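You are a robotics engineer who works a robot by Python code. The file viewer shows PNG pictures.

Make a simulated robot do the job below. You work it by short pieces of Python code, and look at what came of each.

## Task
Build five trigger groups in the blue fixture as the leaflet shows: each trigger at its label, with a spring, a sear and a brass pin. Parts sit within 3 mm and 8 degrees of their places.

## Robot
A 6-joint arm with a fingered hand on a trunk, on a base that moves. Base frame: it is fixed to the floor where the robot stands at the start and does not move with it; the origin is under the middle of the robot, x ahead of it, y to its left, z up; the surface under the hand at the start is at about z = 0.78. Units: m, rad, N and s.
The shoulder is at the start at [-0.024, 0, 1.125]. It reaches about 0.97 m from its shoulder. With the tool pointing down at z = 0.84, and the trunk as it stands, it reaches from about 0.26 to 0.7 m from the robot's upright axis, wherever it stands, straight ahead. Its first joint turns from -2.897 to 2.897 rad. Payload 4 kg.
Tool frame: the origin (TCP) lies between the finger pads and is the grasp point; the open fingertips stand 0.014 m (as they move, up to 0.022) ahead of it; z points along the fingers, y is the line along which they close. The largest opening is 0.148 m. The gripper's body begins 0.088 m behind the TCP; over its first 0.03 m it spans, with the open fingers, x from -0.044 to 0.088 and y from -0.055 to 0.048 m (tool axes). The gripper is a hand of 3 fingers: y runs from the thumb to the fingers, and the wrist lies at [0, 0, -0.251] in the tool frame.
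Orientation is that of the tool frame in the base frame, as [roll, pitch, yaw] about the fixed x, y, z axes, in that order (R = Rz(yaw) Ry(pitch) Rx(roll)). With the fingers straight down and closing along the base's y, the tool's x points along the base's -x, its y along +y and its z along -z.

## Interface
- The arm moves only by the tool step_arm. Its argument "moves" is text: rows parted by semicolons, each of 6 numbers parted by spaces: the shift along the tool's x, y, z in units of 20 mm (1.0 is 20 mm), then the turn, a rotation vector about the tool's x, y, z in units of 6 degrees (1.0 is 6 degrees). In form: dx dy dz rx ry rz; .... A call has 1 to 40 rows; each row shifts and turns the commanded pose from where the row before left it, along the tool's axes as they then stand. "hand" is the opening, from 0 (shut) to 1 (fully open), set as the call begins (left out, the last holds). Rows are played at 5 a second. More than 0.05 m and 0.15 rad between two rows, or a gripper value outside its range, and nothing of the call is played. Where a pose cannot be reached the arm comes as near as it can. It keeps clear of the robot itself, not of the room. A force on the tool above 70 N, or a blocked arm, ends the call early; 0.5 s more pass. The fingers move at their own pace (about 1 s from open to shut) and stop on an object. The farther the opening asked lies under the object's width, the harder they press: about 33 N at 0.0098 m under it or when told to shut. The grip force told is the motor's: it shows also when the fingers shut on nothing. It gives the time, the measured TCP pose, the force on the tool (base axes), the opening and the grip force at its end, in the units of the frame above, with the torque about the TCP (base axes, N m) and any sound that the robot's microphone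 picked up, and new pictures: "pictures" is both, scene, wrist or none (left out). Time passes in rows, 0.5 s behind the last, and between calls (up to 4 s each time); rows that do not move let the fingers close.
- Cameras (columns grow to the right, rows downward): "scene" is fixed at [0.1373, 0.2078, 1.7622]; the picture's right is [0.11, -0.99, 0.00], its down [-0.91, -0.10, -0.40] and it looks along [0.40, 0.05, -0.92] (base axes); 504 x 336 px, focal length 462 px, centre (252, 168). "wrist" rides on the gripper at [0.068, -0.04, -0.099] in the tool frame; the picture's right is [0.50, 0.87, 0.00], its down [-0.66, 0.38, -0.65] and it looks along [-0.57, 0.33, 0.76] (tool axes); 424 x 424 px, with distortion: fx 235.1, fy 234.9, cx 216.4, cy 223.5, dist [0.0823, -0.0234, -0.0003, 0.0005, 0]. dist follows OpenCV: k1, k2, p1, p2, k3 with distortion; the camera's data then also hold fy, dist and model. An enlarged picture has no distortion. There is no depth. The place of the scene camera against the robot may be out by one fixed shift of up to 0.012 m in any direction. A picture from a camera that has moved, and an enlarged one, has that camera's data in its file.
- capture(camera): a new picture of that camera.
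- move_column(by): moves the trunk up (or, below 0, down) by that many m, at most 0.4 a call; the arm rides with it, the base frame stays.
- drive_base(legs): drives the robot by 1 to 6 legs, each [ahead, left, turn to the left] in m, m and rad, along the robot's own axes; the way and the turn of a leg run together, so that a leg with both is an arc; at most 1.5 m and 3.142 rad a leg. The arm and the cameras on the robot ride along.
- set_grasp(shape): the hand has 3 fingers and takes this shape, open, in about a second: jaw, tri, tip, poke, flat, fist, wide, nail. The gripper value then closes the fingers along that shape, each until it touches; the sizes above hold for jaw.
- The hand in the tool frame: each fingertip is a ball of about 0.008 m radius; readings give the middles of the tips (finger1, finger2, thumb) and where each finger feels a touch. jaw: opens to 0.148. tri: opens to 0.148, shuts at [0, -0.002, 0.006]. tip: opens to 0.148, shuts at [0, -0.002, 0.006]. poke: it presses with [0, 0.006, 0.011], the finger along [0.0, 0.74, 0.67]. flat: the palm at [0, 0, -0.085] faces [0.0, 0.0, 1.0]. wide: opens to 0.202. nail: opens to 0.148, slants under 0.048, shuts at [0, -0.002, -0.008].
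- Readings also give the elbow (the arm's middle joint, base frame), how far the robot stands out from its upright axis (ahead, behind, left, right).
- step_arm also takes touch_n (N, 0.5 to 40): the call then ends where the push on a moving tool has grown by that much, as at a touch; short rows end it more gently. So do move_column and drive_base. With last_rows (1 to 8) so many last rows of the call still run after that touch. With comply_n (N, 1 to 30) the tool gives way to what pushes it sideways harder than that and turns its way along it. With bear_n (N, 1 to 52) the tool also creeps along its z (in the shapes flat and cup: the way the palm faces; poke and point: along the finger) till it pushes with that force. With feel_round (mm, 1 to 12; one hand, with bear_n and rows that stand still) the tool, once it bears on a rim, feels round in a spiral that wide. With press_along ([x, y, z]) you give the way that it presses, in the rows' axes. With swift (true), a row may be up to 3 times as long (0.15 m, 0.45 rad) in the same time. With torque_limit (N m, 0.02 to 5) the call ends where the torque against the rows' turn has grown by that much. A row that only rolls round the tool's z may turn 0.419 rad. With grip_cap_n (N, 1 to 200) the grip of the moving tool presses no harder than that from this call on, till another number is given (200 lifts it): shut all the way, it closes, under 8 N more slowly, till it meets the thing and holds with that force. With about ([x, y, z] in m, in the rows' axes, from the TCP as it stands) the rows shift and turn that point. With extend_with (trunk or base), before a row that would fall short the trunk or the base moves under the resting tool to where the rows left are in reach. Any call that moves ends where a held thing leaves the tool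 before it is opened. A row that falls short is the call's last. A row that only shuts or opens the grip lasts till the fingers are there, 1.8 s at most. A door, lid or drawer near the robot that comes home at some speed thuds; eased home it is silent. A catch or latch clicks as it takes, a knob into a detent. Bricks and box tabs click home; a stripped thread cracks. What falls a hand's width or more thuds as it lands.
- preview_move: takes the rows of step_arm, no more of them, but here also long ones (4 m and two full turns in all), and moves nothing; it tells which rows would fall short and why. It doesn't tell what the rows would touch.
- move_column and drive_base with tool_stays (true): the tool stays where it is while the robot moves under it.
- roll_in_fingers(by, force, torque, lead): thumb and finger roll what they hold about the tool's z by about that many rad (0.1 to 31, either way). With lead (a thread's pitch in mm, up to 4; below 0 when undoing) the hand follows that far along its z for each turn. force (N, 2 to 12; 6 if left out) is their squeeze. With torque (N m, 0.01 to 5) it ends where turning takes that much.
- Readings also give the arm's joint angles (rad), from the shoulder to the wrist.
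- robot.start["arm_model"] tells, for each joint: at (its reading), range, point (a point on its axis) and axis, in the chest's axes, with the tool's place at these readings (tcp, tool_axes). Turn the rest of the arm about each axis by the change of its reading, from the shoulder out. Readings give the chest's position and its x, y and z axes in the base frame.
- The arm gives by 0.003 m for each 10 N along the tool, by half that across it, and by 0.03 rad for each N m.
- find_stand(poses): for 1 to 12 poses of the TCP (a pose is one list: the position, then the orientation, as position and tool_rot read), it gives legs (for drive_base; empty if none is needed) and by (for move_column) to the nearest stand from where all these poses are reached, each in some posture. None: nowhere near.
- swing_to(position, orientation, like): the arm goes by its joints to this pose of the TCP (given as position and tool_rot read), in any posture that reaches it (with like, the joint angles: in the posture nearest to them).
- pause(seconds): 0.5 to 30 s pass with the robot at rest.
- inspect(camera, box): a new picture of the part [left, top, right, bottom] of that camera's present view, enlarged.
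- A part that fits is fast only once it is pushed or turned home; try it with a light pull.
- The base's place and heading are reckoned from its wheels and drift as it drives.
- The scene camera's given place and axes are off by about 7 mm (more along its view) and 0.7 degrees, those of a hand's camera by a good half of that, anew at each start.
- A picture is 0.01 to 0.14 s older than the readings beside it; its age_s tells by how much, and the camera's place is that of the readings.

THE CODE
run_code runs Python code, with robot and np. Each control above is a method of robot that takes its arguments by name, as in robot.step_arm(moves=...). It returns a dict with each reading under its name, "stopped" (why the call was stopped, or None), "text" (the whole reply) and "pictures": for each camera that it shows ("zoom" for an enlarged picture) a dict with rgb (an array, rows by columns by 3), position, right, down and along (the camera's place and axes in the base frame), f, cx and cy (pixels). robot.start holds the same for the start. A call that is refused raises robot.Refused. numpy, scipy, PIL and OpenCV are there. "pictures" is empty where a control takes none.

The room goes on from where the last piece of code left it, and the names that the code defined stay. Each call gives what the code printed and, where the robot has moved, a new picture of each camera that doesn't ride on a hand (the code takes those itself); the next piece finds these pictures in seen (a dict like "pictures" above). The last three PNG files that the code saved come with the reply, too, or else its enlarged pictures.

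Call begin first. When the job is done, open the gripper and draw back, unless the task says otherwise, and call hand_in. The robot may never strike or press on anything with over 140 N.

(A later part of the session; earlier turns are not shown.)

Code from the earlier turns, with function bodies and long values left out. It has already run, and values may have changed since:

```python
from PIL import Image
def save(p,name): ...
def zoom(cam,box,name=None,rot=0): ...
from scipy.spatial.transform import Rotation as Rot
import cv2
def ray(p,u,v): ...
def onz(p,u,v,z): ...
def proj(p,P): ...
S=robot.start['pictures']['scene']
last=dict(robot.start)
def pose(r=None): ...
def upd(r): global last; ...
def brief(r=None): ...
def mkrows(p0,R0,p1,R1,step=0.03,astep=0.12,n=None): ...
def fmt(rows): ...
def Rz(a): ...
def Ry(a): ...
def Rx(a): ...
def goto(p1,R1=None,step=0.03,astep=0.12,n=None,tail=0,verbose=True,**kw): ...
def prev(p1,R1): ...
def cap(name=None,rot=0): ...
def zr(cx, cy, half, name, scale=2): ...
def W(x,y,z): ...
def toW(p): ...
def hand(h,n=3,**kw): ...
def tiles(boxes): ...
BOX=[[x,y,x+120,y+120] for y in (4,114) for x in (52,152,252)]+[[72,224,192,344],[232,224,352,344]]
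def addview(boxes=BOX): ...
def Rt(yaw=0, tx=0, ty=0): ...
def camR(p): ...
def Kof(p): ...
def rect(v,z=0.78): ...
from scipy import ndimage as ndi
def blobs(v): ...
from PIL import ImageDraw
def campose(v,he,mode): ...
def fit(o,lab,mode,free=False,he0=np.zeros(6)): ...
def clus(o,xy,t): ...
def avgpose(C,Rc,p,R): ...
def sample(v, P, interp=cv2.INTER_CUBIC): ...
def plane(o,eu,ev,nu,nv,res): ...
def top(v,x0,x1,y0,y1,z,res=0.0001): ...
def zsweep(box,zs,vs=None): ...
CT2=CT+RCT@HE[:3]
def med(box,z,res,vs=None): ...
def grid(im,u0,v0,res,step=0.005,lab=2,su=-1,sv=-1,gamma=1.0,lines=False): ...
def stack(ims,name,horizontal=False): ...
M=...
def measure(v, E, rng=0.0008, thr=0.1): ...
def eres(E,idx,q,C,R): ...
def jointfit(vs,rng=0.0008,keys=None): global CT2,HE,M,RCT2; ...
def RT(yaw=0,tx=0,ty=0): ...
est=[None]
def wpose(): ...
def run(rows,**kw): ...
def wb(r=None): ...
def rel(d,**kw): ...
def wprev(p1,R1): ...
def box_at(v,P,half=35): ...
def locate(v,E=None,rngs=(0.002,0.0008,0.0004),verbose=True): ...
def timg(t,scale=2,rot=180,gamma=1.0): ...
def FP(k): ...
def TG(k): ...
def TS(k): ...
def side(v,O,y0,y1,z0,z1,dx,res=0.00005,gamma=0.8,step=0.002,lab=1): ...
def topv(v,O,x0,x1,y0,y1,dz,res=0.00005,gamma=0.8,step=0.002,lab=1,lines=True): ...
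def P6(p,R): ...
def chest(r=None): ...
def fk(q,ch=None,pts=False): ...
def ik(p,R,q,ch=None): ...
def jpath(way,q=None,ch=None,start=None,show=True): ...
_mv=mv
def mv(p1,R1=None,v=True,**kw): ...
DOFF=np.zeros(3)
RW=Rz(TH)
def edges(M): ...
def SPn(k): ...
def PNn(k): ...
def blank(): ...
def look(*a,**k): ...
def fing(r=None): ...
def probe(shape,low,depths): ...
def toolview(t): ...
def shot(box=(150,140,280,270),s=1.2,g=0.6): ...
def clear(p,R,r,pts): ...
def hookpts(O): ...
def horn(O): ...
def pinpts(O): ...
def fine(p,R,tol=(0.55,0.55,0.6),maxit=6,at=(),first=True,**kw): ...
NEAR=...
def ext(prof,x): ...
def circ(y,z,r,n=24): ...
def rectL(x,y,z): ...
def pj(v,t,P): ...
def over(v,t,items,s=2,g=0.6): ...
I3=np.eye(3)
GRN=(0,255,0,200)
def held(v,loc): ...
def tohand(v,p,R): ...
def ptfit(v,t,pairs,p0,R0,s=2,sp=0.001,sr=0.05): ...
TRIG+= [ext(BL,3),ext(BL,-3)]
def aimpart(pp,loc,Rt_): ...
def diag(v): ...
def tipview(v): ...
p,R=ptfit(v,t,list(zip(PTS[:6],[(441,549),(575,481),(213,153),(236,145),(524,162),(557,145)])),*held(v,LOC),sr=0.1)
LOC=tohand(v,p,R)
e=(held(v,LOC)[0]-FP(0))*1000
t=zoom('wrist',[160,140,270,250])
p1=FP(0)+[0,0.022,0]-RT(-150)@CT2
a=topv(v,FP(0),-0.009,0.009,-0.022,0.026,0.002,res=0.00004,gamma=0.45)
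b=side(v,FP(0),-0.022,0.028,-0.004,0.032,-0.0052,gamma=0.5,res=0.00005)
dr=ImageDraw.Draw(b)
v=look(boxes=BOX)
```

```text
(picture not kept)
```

```python
EXCL={10,20,40,41,42,43,44}
_locate=locate
def locate(v,E=None,**k):
    E=edges(M); E=E[~np.isin(E[:,10],list(EXCL))]; return _locate(v,E,**k)
def obst(k):
    o=[]
    for j in range(max(0,k-1),min(5,k+2)): o+=pinpts(PNn(j))+horn(TS(j))
    o+=[TS(k)+[0.036,y/1000,0.020] for y in range(-60,61,5)]
    return o
for yaw in (-30,-20,-10,30,20,-90): print(yaw,clear(SPn(1)+[0,0,0.002],RT(yaw),13,obst(1)))
RS=RT(-30)
hand(0.10)
v=fine(SPn(0)+[0,0,0.016],RS,at=[SPn(0)+[0,0,0.004]],maxit=1)
a=side(v,SPn(0),-0.006,0.006,-0.004,0.012,0,res=0.00003,step=0.001)
b=topv(v,SPn(0),-0.005,0.011,-0.006,0.006,0,res=0.00003,step=0.001)
stack([a,b,shot((170,150,260,240))],'a.png',True)
```

```text
-30 [4. 4. 2.]
-20 [ 9.7  9.3 -3.4]
-10 [14.6 12.2 -4.8]
30 [20.9  4.   2. ]
20 [22.6  9.7 -3.5]
-90 [ 4.   2.  20.9]
  err [ 1.53 -0.76  2.48] [ 0.  -3.3  0.3] 123 F [-0.2 -0.2 -0.1]
at 497 s; pictures: scene, a.png
```

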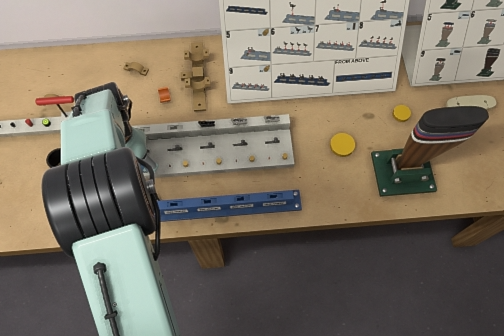

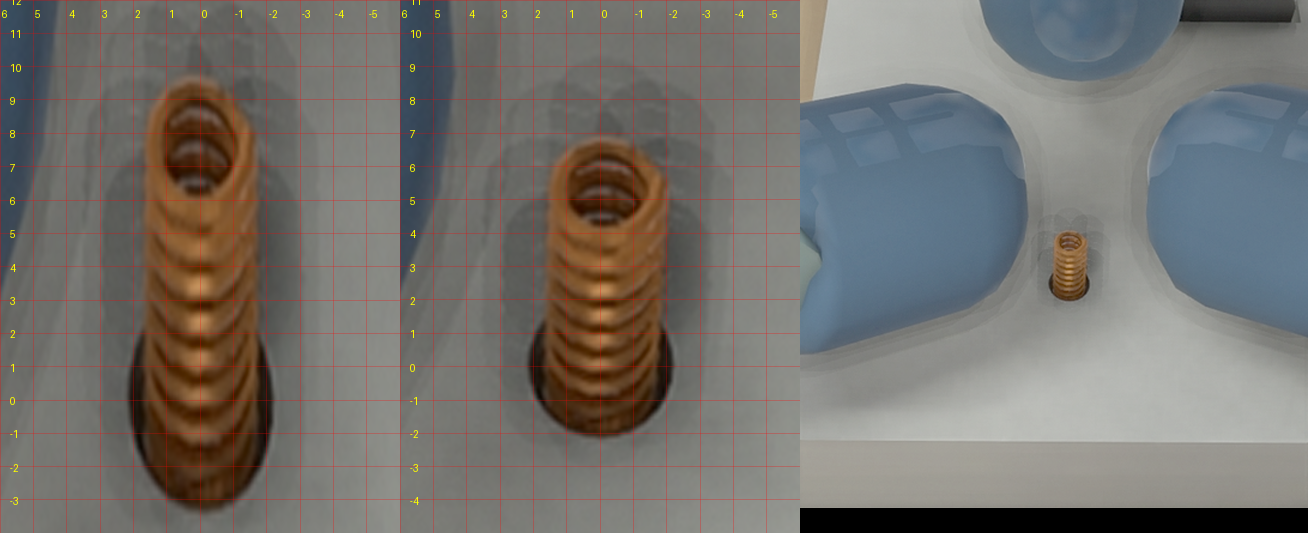

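```python
G=SPn(0)+[0,0,0.0018]
v=fine(G+[0,0,0.008],RS)
mv(G,RS,step=0.002,v=False)
v=fine(G,RS,first=False,tol=(0.5,0.5,0.55),maxit=8); fing()
AX=[np.array([(0,0,-0.02),(0,0,0.02)]),np.array([(-0.002,0,0),(0.002,0,0)]),np.array([(0,-0.002,0),(0,0.002,0)])]
def cview(v,extra=[],box=(180,175,250,245),s=1.2): return over(v,zoom('wrist',list(box)),[(AX,v['pt'],v['Rt'],GRN)]+extra,s=s,g=0.7)
ims=[cview(v)]
hand(0.0,n=8,grip_cap_n=5); fing(); v=look(); ims.append(cview(v)); GS=(v['pt']-SPn(0))*1000; print(GS)
rel([0,0,25],step=0.003); fing(); v=look(); ims.append(cview(v,box=(180,150,250,220)))
stack(ims,'a.png',True)
```

```text
err [ 0.39 -0.69  0.25] [ 1.2 -3.4  0.5] 126 F [-0.1 -0.  -0.5]
  err [ 0.46  0.33 -0.66] [ 0.4 -2.8  0.2] 124 F [-0.2 -0.3  0.1]
  err [0.4  0.23 0.33] [ 1.4 -3.   1.1] 123 F [ 0.  -0.3 -0.1]
  err [-0.23  0.28 -0.78] [ 0.4 -2.8  0.1] 115 F [ 0.3  0.1 -0. ]
  err [-0.3  -0.2  -0.18] [ 0.2 -2.9 -0.5] 132 F [0.1 0.2 0.1]
  w 0.0147 gf 0.0 r [14.5 15.7 15.1] z [-7.7 -8.3 -7. ] touch None F [0.1 0.2 0.1] T [-0.    0.04  0.01] 
  w 0.0 gf 5.7 r [6.3 9.4 7.5] z [-8.4 -8.4 -9.3] touch [[0.0014, 0.001, -0.0044], [-0.003, 0.0011, -0.0049], [-0.001, -0.0011, -0.0041]] F [-0.   0.   0.5] T [-0.02 -0.01  0.01] 
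look: TCP [616.34 410.13 800.02] vs est [-0.04 -0.02  0.22] [ 0.8 -2.8 -0.1] corr [-0.8 -0.8  0.   1.   1.3 -0.6] edges (107, 0.9532710280373832)
[-0.345  -0.2207  1.8379]
t 507.9 pW [617.7 408.8 825.2] F [ 0.63 -0.43 -0.2 ] T [-0.02 -0.01 -0.03] w 0.0 gf 4.6 stop None {'touch': [[0.0018, 0.0001, -0.0024], [-0.004, 0.0012, -0.0018], [0.0016, -0.0015, -0.0018]]}
  w 0.0 gf 4.6 r [6.7 7.4 7.5] z [-7.8 -8.9 -9.3] touch [[0.0018, 0.0001, -0.0024], [-0.004, 0.0012, -0.0018], [0.0016, -0.0015, -0.0018]] F [ 0.6 -0.4 -0.2] T [-0.02 -0.01 -0.03] 
look: TCP [616.55 408.77 825.68] vs est [ 0.21 -1.36  0.66] [ 1.8 -0.7  0.8] corr [-0.6 -0.2  0.7  1.5  2.1  0.3] edges (100, 0.94)
at 508 s; pictures: scene, a.png
```

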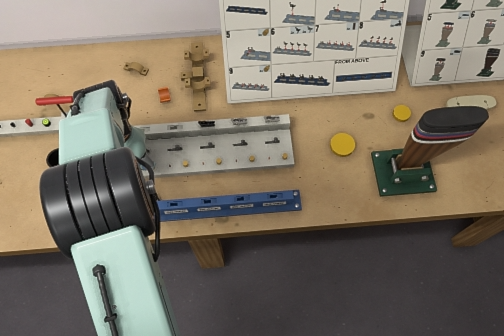

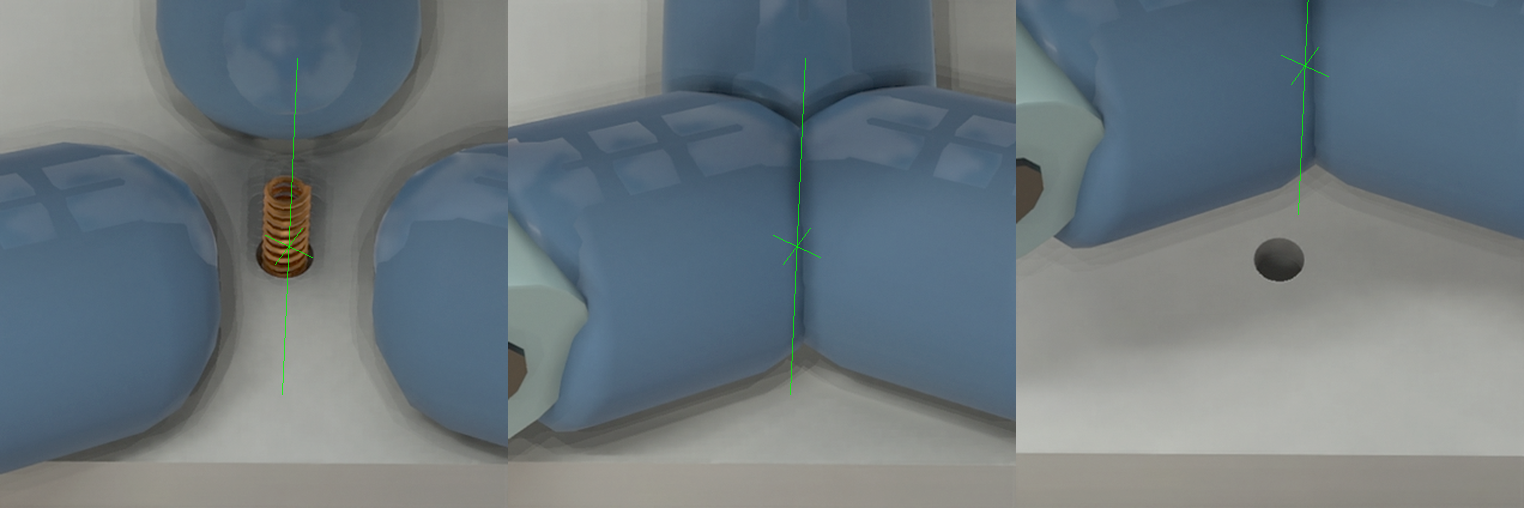

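```python
def tz(): return [None if q is None else np.round(np.array(q)*1000,1).tolist() for q in (last.get('touch') or [None]*3)]
for i in range(4):
    upd(robot.pause(seconds=0.5)); print(last['clock'],tz(),last['gripper_force'])
c=timg(zoom('scene',[115,135,185,182]),1.5,0); c.save('a.png')
```

```text
508.9 [[2.0, 0.4, -2.2], [-3.2, 1.2, -1.9], [0.8, -0.9, -2.1]] 4.1
509.4 [[1.5, 0.4, -2.2], [-3.3, 0.8, -2.6], [0.6, -1.0, -2.4]] 4.6
509.9 [[0.8, 0.4, -1.9], [-2.7, 0.6, -2.4], [0.7, -0.7, -1.7]] 4.9
510.5 [[1.3, 0.7, -2.3], [-2.5, 0.7, -1.1], [0.9, -1.0, -1.8]] 4.5
at 510 s; pictures: scene, a.png
```

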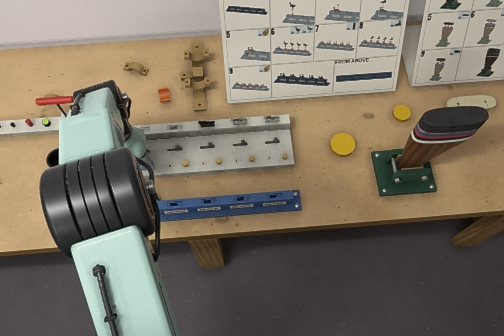

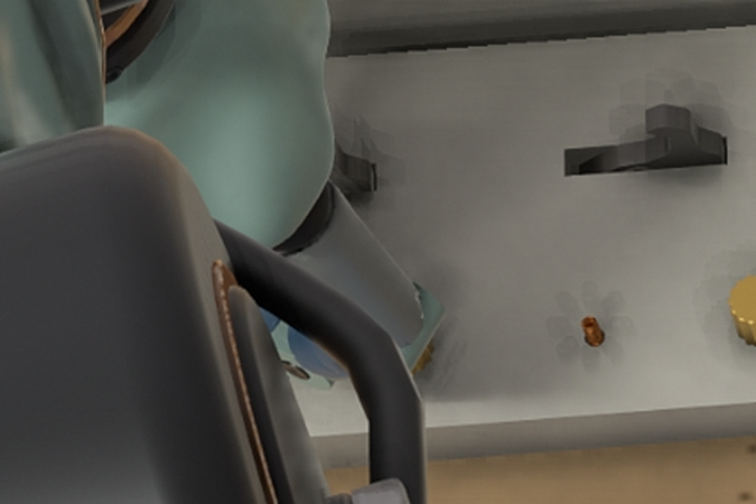

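```python
SC=RW.T@np.array(S['position'])
def showpose(p,gap,theta=72):
    # tilt about work x so that the view ray makes theta with the tool axis, gap azimuth toward the scene camera
    d=(np.array(p)-SC);d/=np.linalg.norm(d)
    aa=np.radians(np.arange(0,90,0.5)); Z=np.c_[0*aa,-np.sin(aa),-np.cos(aa)]; z=Z[np.argmin(np.abs(Z@d-np.cos(np.radians(theta))))]
    g=-(d-(d@z)*z);g/=np.linalg.norm(g); h=np.cross(z,g); a=np.radians(gap)
    x=np.cos(a)*g-np.sin(a)*h; return np.c_[x,np.cross(z,x),z]
PS=np.array([0.52,0.42,0.97])
for gap in (-30,90,210):
    Rs=showpose(PS,gap); print(gap,Rs[:,2],np.degrees(Rot.from_matrix(Rs@wpose()[1].T).magnitude())); jpath([([0.58,0.41,0.90],RS),(PS,Rs)])
```

```text
-30 [ 0.     -0.8039 -0.5948] 83.18596662800653
[-0.3   0.68  1.52 -0.05  0.82 -0.73] margin 1.05 min|q5| 0.79 err 0.0000
[-0.66  0.84  1.32 -0.76  1.59 -1.25] margin 0.42 min|q5| 0.89 err 0.0000
90 [ 0.     -0.8039 -0.5948] 174.43648345394675
[-0.3   0.68  1.52 -0.05  0.82 -0.73] margin 1.05 min|q5| 0.79 err 0.0000
[-0.66  0.84  1.32 -0.76  1.59  2.93] margin 0.07 min|q5| 0.51 err 0.0000
210 [ 0.     -0.8039 -0.5948] 74.42250541015744
[-0.3   0.68  1.52 -0.05  0.82 -0.73] margin 1.05 min|q5| 0.79 err 0.0000
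[-0.66  0.84  1.32 -0.76  1.59  0.84] margin 0.42 min|q5| 0.81 err 0.0000
at 510 s; pictures: none, as the robot has not moved
```

```python
def sview(half=20,s=1.6,g=0.8):
    p,R=pose(); u,w=proj(S,p+R[:,2]*0.002); t=zoom('scene',[u-half*1.5,w-half,u+half*1.5,w+half])
    I=timg(t,s,0,g); dr=ImageDraw.Draw(I)
    a=proj(t,p+R[:,2]*0.012+0.012*R[:,0]*0)*s; b=proj(t,p+R[:,2]*0.022)*s; dr.line([tuple(a),tuple(b)],fill=(0,255,0))
    return I,t
mv([0.58,0.41,0.90],RS,step=0.015,v=False)
mv(PS,showpose(PS,210),step=0.015,astep=0.06); print(tz())
a,ta=sview()
mv(PS,showpose(PS,-30),step=0.015,astep=0.08); print(tz())
b,tb=sview()
stack([a,b],'a.png',True)
```

```text
t 516.9 pW [519.7 422.2 970.1] F [ 0.61 -0.53 -0.1 ] T [-0.   -0.01  0.01] w 0.0 gf 3.8 stop None {'touch': [None, [-0.0013, 0.0025, -0.002], None]}
[None, [-1.3, 2.5, -2.0], None]
t 522.6 pW [521.1 420.7 970. ] F [-0.57 -0.8   0.5 ] T [ 0.01 -0.02 -0.01] w 0.0 gf 3.8 stop None {'touch': [None, [-0.0013, 0.0005, -0.0014], None]}
[None, [-1.3, 0.5, -1.4], None]
at 523 s; pictures: scene, a.png
```

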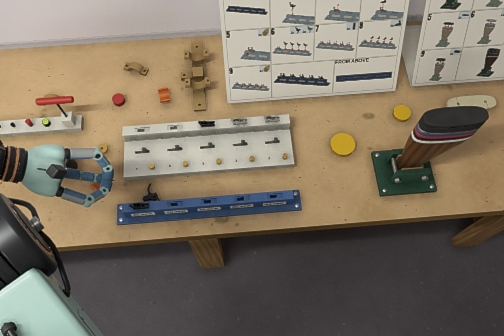

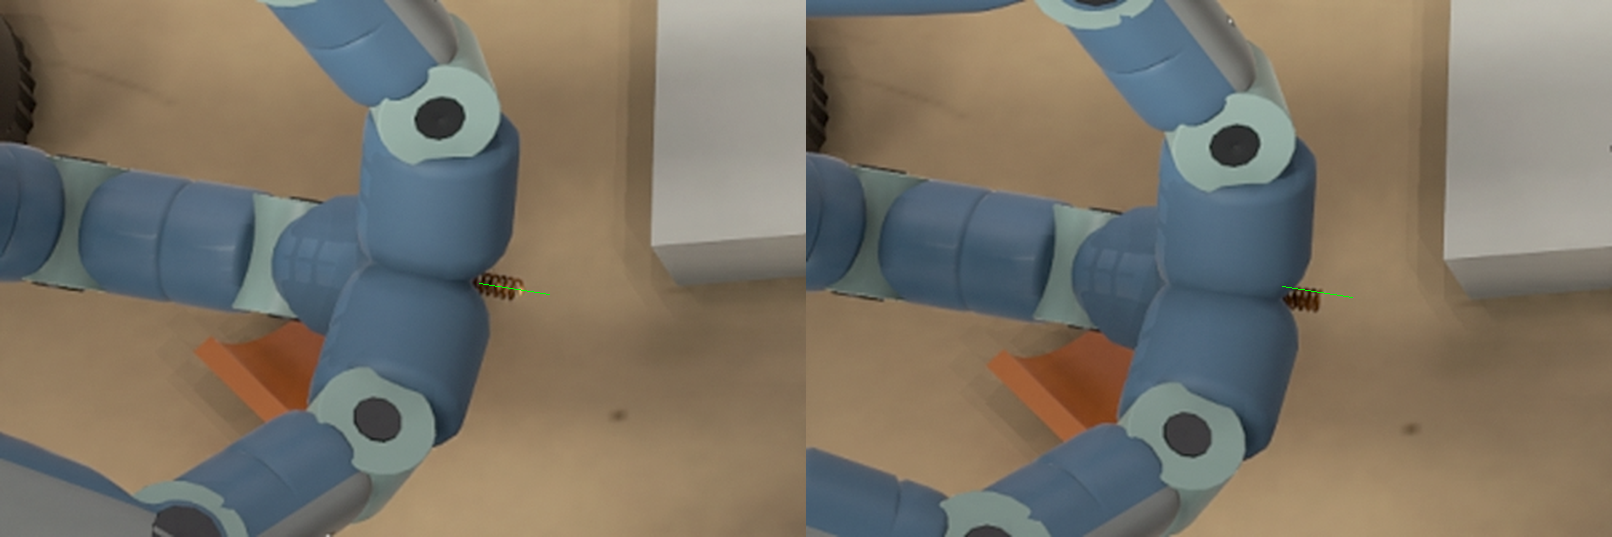

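```python
RP=RT(-120)
PK=FP(0)+np.array([-0.37,-2.8,0])/1000
jpath([(PK+[0,0,0.06],RP)])
mv(PK+[0,0,0.06],RP,step=0.015,astep=0.08); print(tz())
v=fine(PK+[0,0,0.022],RP,maxit=2); print(tz())
def crop(t,c,h=45,s=6):
    a=np.asarray(t['rgb']).astype(np.uint8); return Image.fromarray(a[c[1]-h:c[1]+h,c[0]-h:c[0]+h]).resize((2*h*s,2*h*s),Image.BICUBIC)
stack([crop(ta,(295,178)),crop(tb,(295,185)),cview(v,box=(170,150,260,240),s=1.27)],'a.png',True); print(ta['f'],ta['rgb'].shape)
```

```text
[-0.29  0.57  1.8  -0.06  0.65  0.85] margin 0.33 min|q5| 0.65 err 0.0000
t 530.0 pW [516.  390.4 883.6] F [-0.49  0.61  1.3 ] T [-0.01 -0.02  0.02] w 0.0 gf 4.7 stop None {}
[None, None, None]
  err [ 0.95 -0.07 -0.62] [-1.3 -1.2  4. ] 158 F [-0.1  0.1  0. ]
  err [-0.03  0.16 -0.27] [-2.8  0.9  3.4] 169 F [-0.1 -0.4  0.1]
[None, None, None]
3877.2 (336, 504, 3)
at 532 s; pictures: scene, a.png
```

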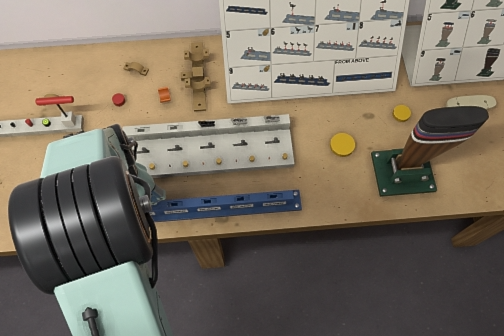

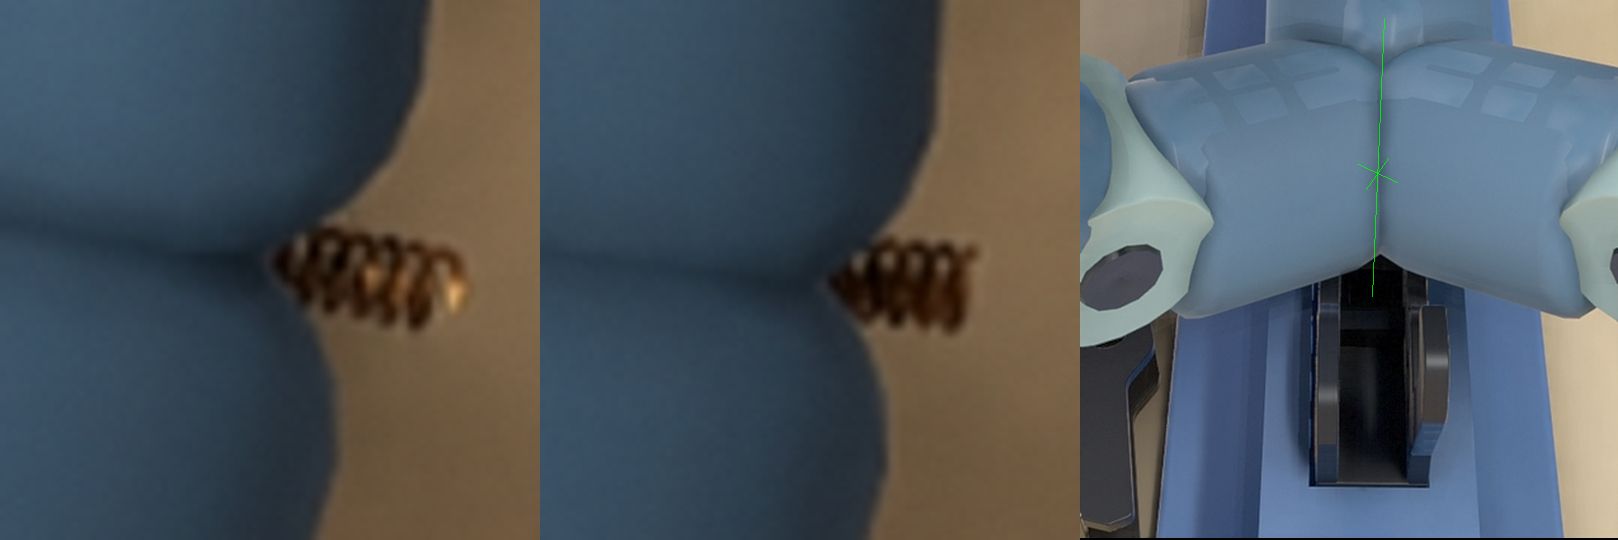

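```python
fing()
mv(PK+[0.01,0,0.07],RP,step=0.015,v=False)
PS=np.array([0.56,0.42,0.93])
mv(PS,showpose(PS,210),step=0.015,astep=0.08); print(tz()); fing()
a,ta=sview(s=1.3); a.save('a.png')
```

```text
w 0.0 gf 5.1 r [6.7 6.8 5.5] z [-7.8 -9.  -9.2] touch None F [-0.1 -0.4  0.1] T [0.01 0.04 0.02] 
t 536.6 pW [560.5 420.6 930.9] F [-0.71 -0.47  0.1 ] T [-0.   -0.02  0.01] w 0.0 gf 4.8 stop None {}
[None, None, None]
  w 0.0 gf 4.8 r [6.7 6.8 5.5] z [-7.8 -9.  -9.2] touch None F [-0.7 -0.5  0.1] T [-0.   -0.02  0.01]
at 537 s; pictures: scene, a.png
```

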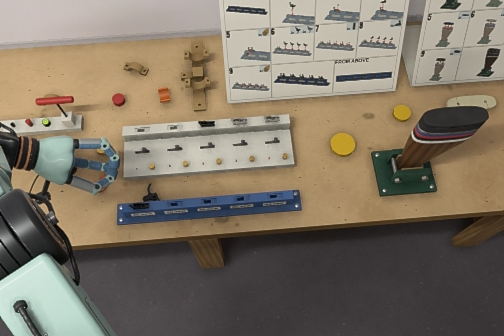

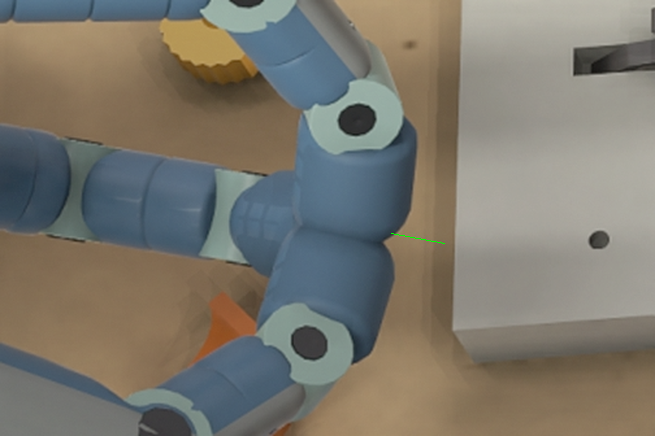

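```python
ims=[timg(zoom('scene',b),1.4,0,0.8) for b in ([100,170,184,226],[50,190,134,246],[100,215,184,271],[170,165,254,221])]
stack([stack(ims[:2],None,True),stack(ims[2:],None,True)],'a.png')
```

```text
at 537 s; pictures: a.png
```

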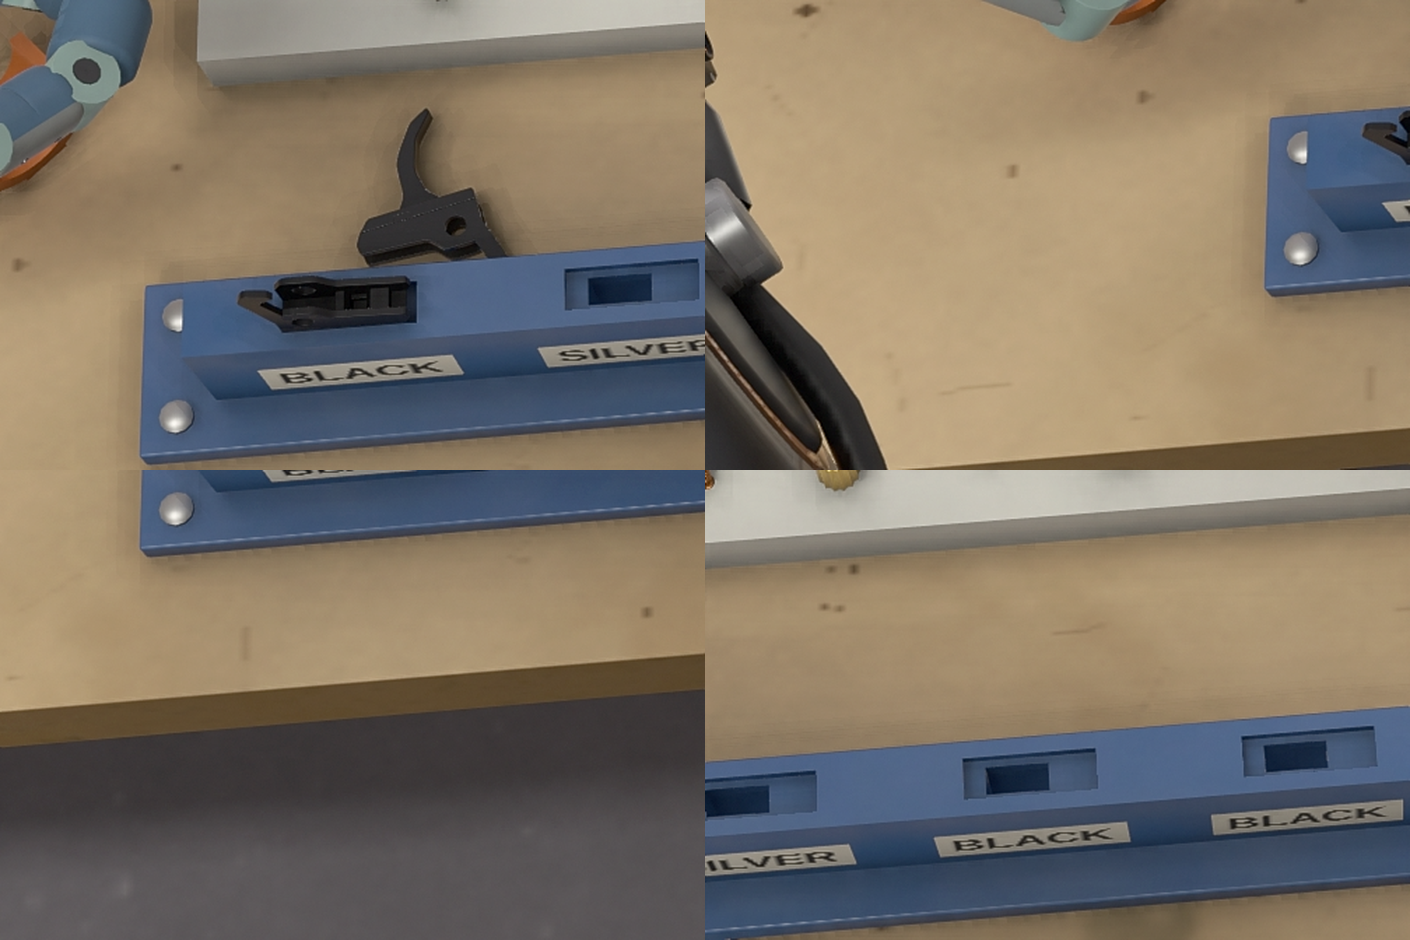

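```python
mv([0.56,0.40,0.93],RT(-120),step=0.02,v=False)
mv([0.55,0.36,0.92],RT(-200),step=0.02,v=False); hand(1.0,n=5)
v=look(boxes=BOX)
a=topv(v,np.array([0,0,0.78]),0.44,0.62,0.24,0.52,0.004,res=0.0002,step=0.01,lab=2,lines=False,gamma=0.7); a.save('a.png')
```

```text
look: TCP [548.8  359.63 921.29] vs est [-1.2  -0.37  1.29] [ 0.   3.6 -0.6] corr [ 0.7 -0.1  0.1 -1.8  3.1  0. ] edges (378, 0.9629629629629629)
at 544 s; pictures: scene, a.png
```

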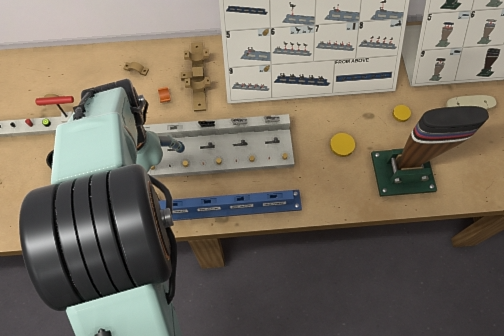

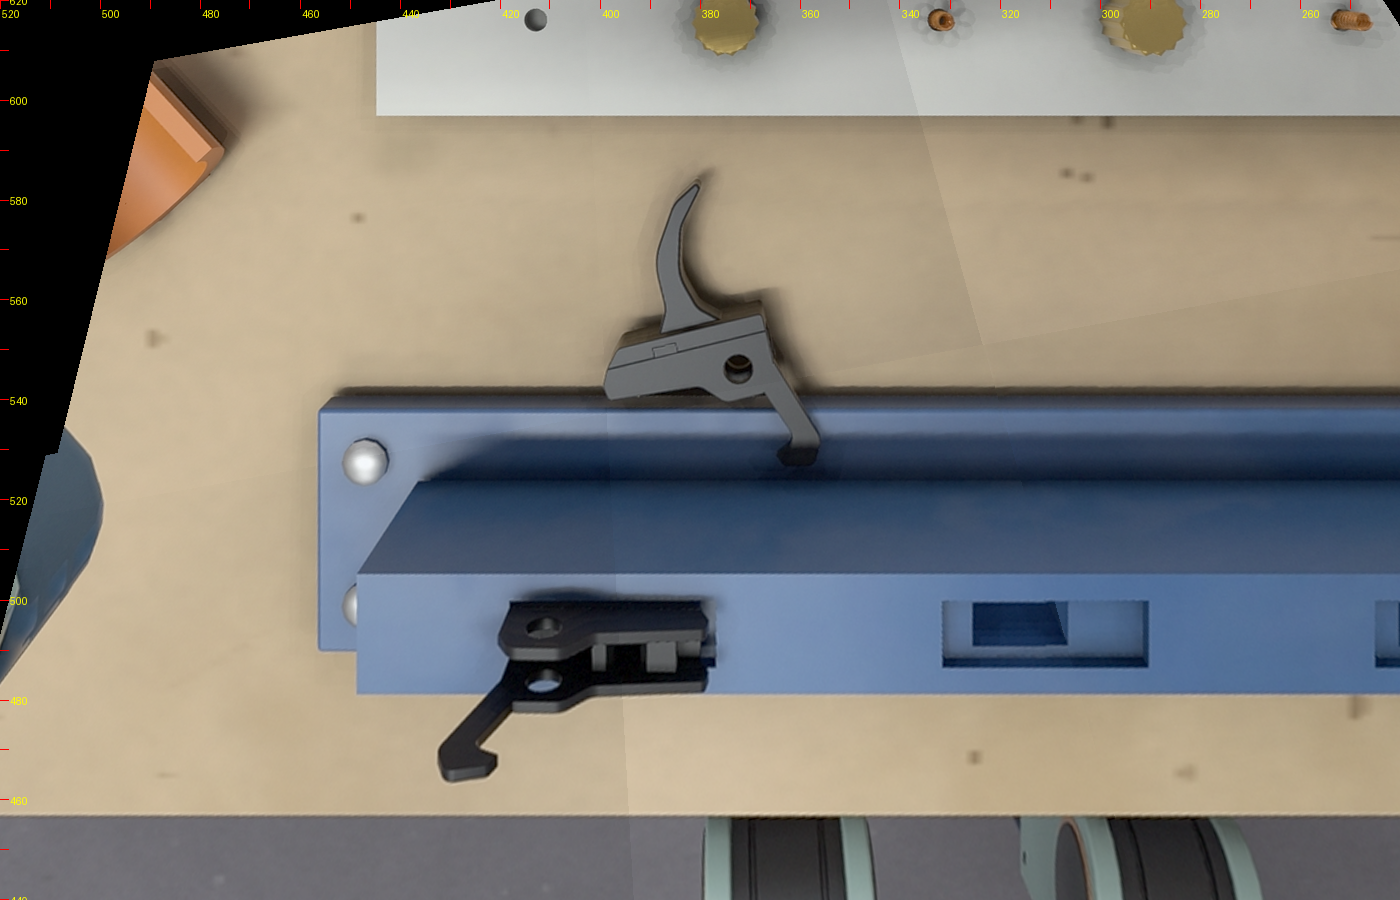

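```python
def scan(x0=0,x1=504,y0=0,y1=336):
    C=[]
    for y in range(y0,y1,56):
        for x in range(x0,x1,84):
            t=zoom('scene',[x,y,x+84,y+56]); a=cv2.GaussianBlur(np.asarray(t['rgb']).astype(np.float32),(0,0),1.0)+4
            m=(a[...,0]>a[...,1]*1.38)&(a[...,0]>a[...,2]*1.9)&(a[...,0]>25)
            lab_,n_=ndi.label(ndi.binary_closing(m,iterations=2))
            for i,sl in enumerate(ndi.find_objects(lab_)):
                ar=(lab_[sl]==i+1).sum()
                if 6<ar<500:
                    c=((sl[1].start+sl[1].stop)//2,(sl[0].start+sl[0].stop)//2); C.append((x+c[0]/6,y+c[1]/6,ar,t,c))
    return C
def sheet(C,name):
    I=Image.new('RGB',(120*10,130*((len(C)+9)//10)))
    for i,(x,y,ar,t,c) in enumerate(C):
        im=Image.fromarray(np.asarray(t['rgb']).astype(np.uint8)).crop((c[0]-30,c[1]-30,c[0]+30,c[1]+30)).resize((120,120),Image.BICUBIC)
        I.paste(im,(120*(i%10),130*(i//10))); ImageDraw.Draw(I).text((120*(i%10),130*(i//10)+119),'%d,%d'%(x,y),fill=(255,255,0))
    I.save(name)
mv([0.50,0.55,1.02],RT(-120),step=0.03,v=False)
C=scan(); print(len(C)); sheet(C[:60],'a.png')
```

```text
71
at 547 s; pictures: scene, a.png
```

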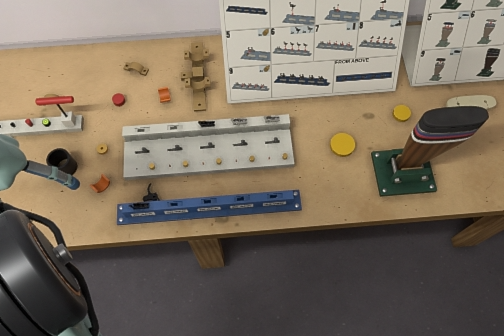

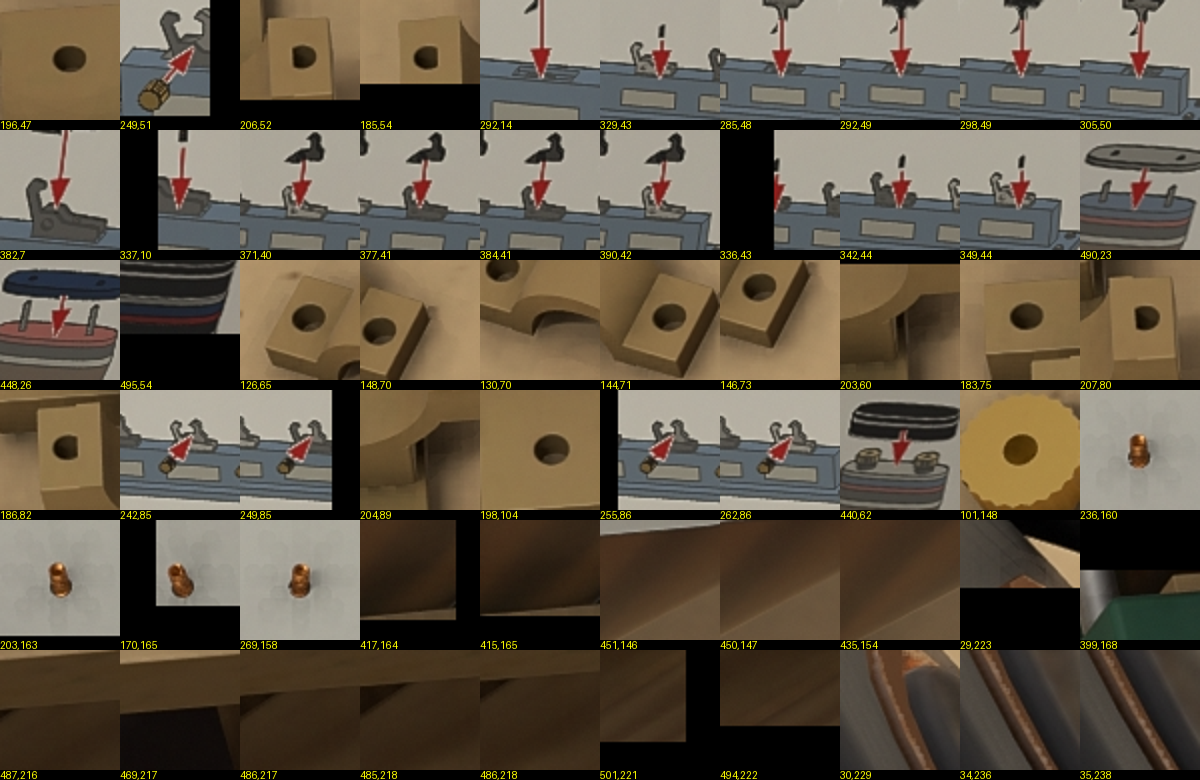

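```python
sheet(C[60:],'a.png')
mv([0.55,0.36,0.95],RT(-180),step=0.03,v=False)
mv([0.50,0.18,0.93],RT(-210),step=0.03,v=False)
v=look(boxes=BOX)
topv(v,np.array([0,0,0.78]),0.44,0.60,0.02,0.34,0.004,res=0.00025,step=0.01,lab=2,lines=False,gamma=0.7).save('b.png')
cap('c.png',180)
```

```text
look: TCP [502.66 181.55 931.22] vs est [2.66 1.55 1.22] [ 1.1  2.2 -0. ] corr [-0.1  0.3  0.3 -0.1 -0.2  0.2] edges (344, 0.9912790697674418)
at 552 s; pictures: scene, a.png, b.png, c.png
```

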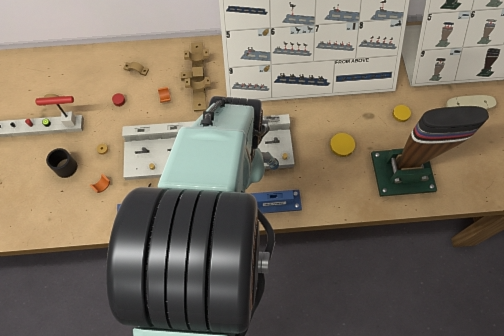

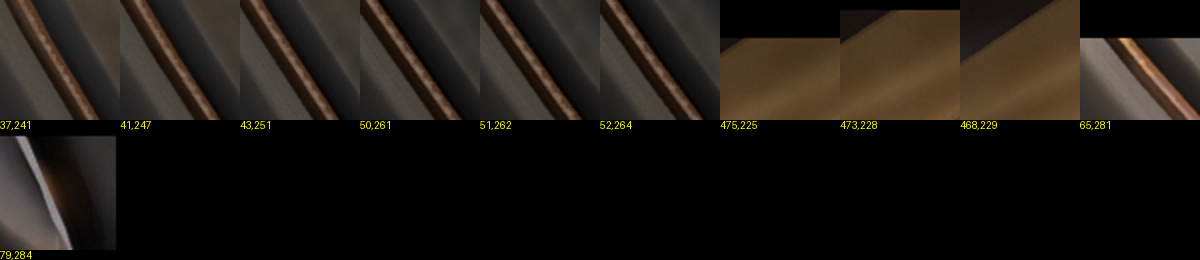

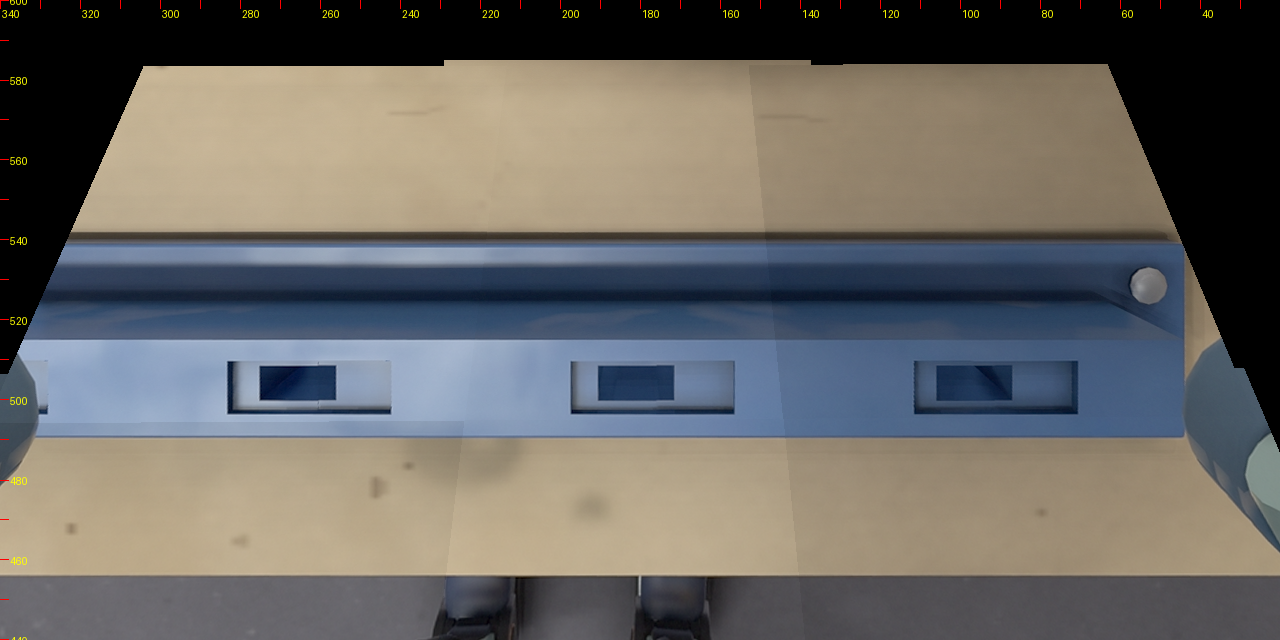

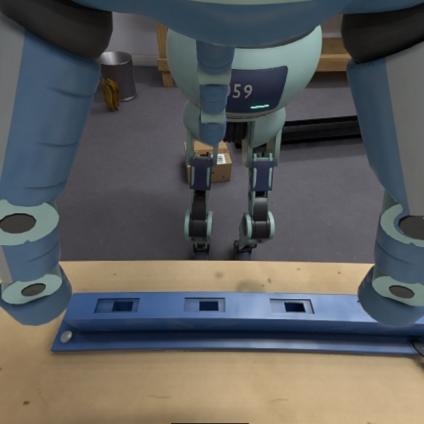

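```python
def upd(r):
    global last
    last=r
    for l in r['text'].split('\n'):
        if l.startswith('heard'): print('**',r.get('clock'),l)
    return r
ims=[]
for k in (2,1,0):
    R1=RT(-150,0,0); p1=FP(k)+[0,0.008,0]-R1@CT2; p1[2]=0.885
    mv(p1,R1,v=False); v=look(at=[FP(k)+[0,0,-0.01]],half=30,verbose=False); ims.append(timg(v['tiles'][-1],1.2,gamma=0.45))
stack(ims,'a.png',True)
```

```text
at 558 s; pictures: scene, a.png
```

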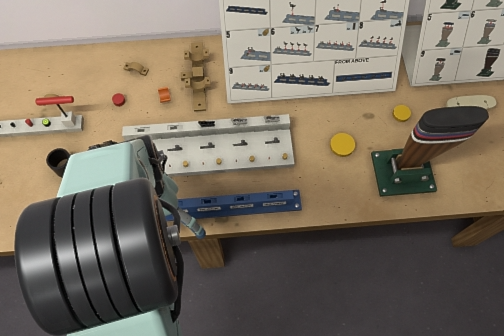

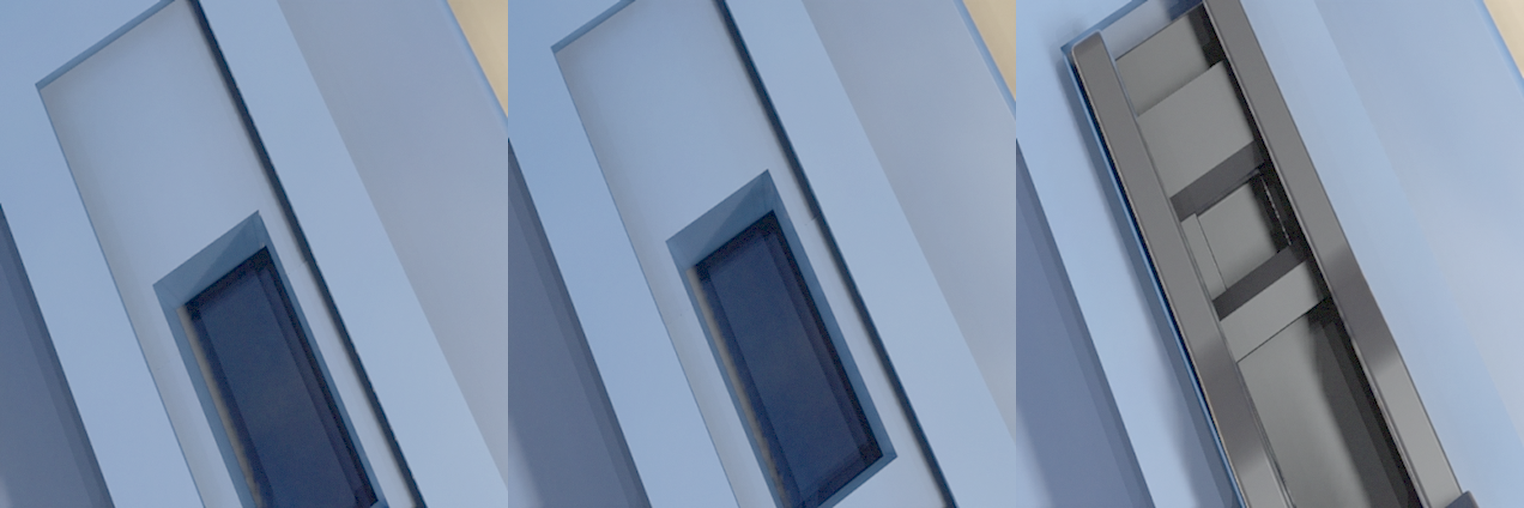

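```python
mv([0.50,0.15,0.95],RT(-120),v=False); mv([0.42,0.0,0.98],RT(-90),v=False)
def warm(t,thr=7):
    a=np.asarray(t['rgb']).astype(np.float32); w=a[...,0]-a[...,2]; bg=cv2.medianBlur((w+128).clip(0,255).astype(np.uint8),31).astype(np.float32)-128
    d=cv2.GaussianBlur(w-bg,(0,0),1.5); m=(d>thr)&(bg<8); out=[]
    lab_,n_=ndi.label(m)
    for i,sl in enumerate(ndi.find_objects(lab_)):
        ar=(lab_[sl]==i+1).sum()
        if 5<ar<300: out.append((((sl[1].start+sl[1].stop)//2,(sl[0].start+sl[0].stop)//2),float(d[sl].max())))
    return out
C=[];TT={}
for y in (224,280):
    for x in range(0,504,84):
        t=zoom('scene',[x,y,x+84,y+56]); TT[x,y]=t
        C+=[(x+c[0]/6,y+c[1]/6,s_,t,c) for c,s_ in warm(t)]
print(len(C)); sheet(C[:40],'a.png')
```

```text
!!! off by 0.007224537234425768 the tool's z of: [3.665, -2.269]
trunk travel left (down, up): [-0.275, 0.042]
robot x, y, heading: [0.0017, 0.2581, 0.185]
stands out: [0.432, 0.278, 0.371, 0.334]
chest position: [-0.0527, 0.2486, 1.1288]
chest axes: [[0.9751, 0.1782, -0.1323], [-0.1798, 0.9837, -0.0001], [0.1302, 0.0239, 0.9912]]
Traceback (most recent call last):
  File "code79", line 1, in <module>
    mv([0.50,0.15,0.95],RT(-120),v=False); mv([0.42,0.0,0.98],RT(-90),v=False)
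                                           ~~^^^^^^^^^^^^^^^^^^^^^^^^^^^^^^^^^
  File "code26", line 38, in mv
    print('!!! off by',e,r['text'][-300:]); est[0]=None; raise RuntimeError('fell short')
                                                         ^^^^^^^^^^^^^^^^^^^^^^^^^^^^^^^^
RuntimeError: fell short
at 561 s; pictures: scene
```

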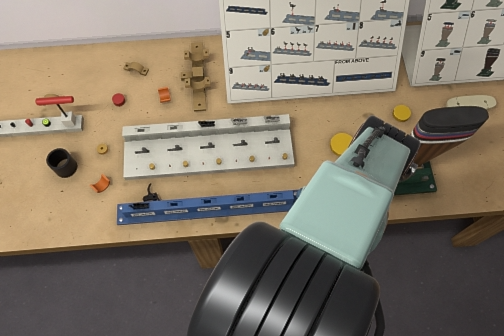

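```python
def mv(p1,R1=None,v=True,**kw):
    r=_mv(p1,R1,v=v,**kw)
    if not r['stopped']:
        e=np.linalg.norm(toW(r['position'])+DOFF-np.array(p1))
        if e>0.012 or 'short' in r['text']:
            print('!!! off by',e,r['text'][-300:]); est[0]=None; raise RuntimeError('fell short')
        if e>0.004: est[0]=(toW(r['position'])+DOFF,RW.T@pose()[1])
    return r
def warm(t,thr=7):
    a=np.asarray(t['rgb']).astype(np.float32); w=a[...,0]-a[...,2]; bg=cv2.medianBlur((w+128).clip(0,255).astype(np.uint8),31).astype(np.float32)-128
    d=cv2.GaussianBlur(w-bg,(0,0),1.5); m=(d>thr)&(bg<8); out=[]
    lab_,n_=ndi.label(m)
    for i,sl in enumerate(ndi.find_objects(lab_)):
        ar=(lab_[sl]==i+1).sum()
        if 5<ar<300: out.append((((sl[1].start+sl[1].stop)//2,(sl[0].start+sl[0].stop)//2),float(d[sl].max())))
    return out
C=[];TT={}
for y in (224,280):
    for x in (0,84,168,336,420):
        t=zoom('scene',[x,y,x+84,y+56]); TT[x,y]=t
        C+=[(x+c[0]/6,y+c[1]/6,s_,t,c) for c,s_ in warm(t)]
print(len(C)); sheet(C[:40],'a.png')
stack([stack([timg(TT[x,y],1,0,0.6) for x in (0,84,168)],None,True) for y in (224,280)],'b.png')
```

```text
11
at 561 s; pictures: a.png, b.png
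```

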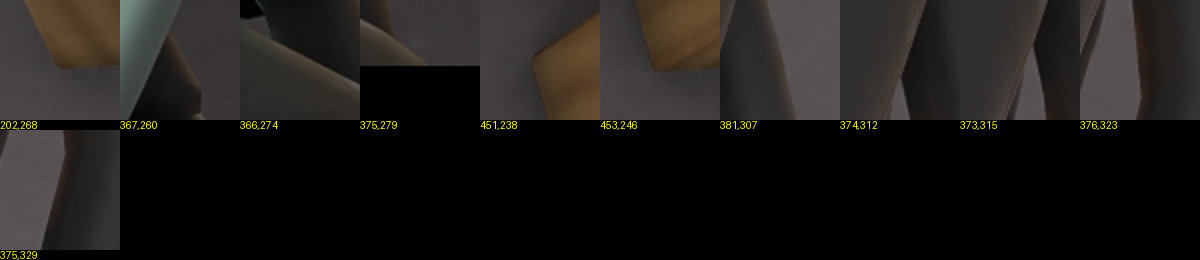

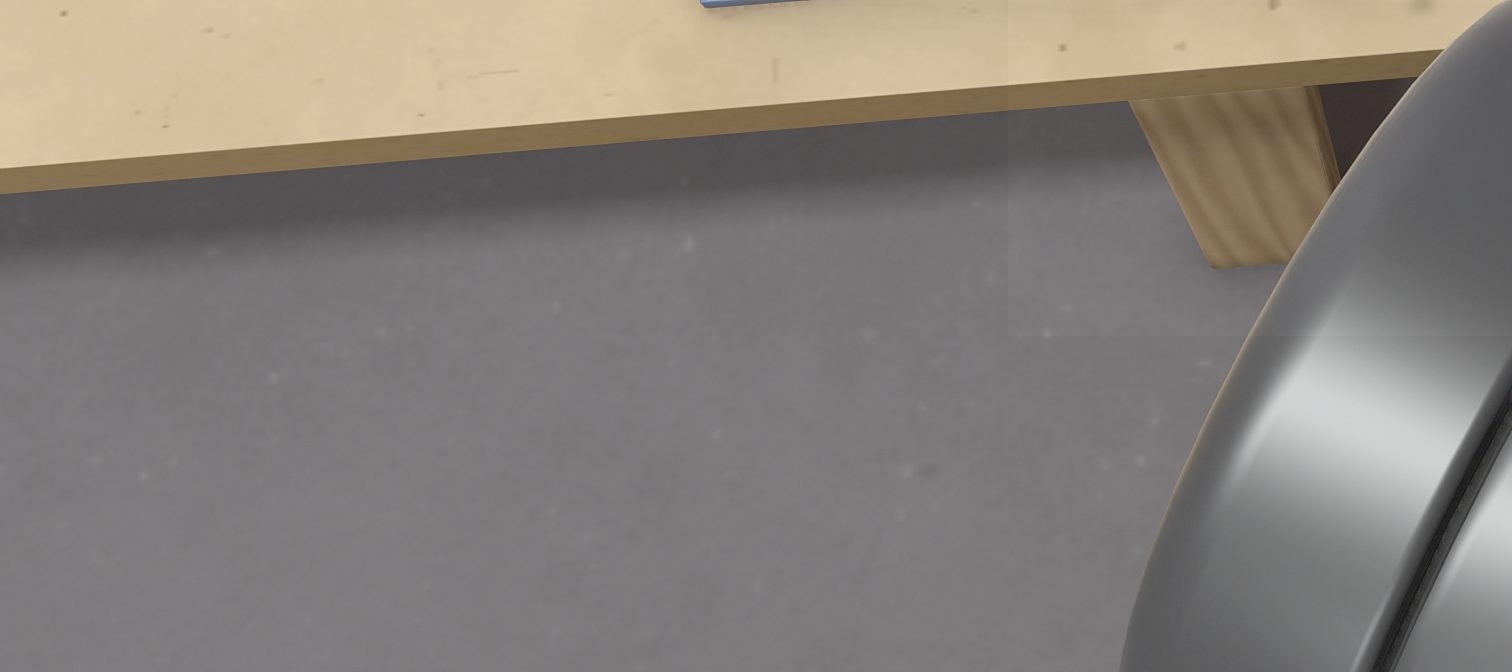

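```python
C=scan(0,168,56,280); print(len(C)); sheet(C[:50],'a.png')
stack([timg(zoom('scene',b),1.5,0,0.8) for b in ([30,130,150,210],[115,110,235,190])],'b.png',True)
```

```text
7
at 561 s; pictures: a.png, b.png
```

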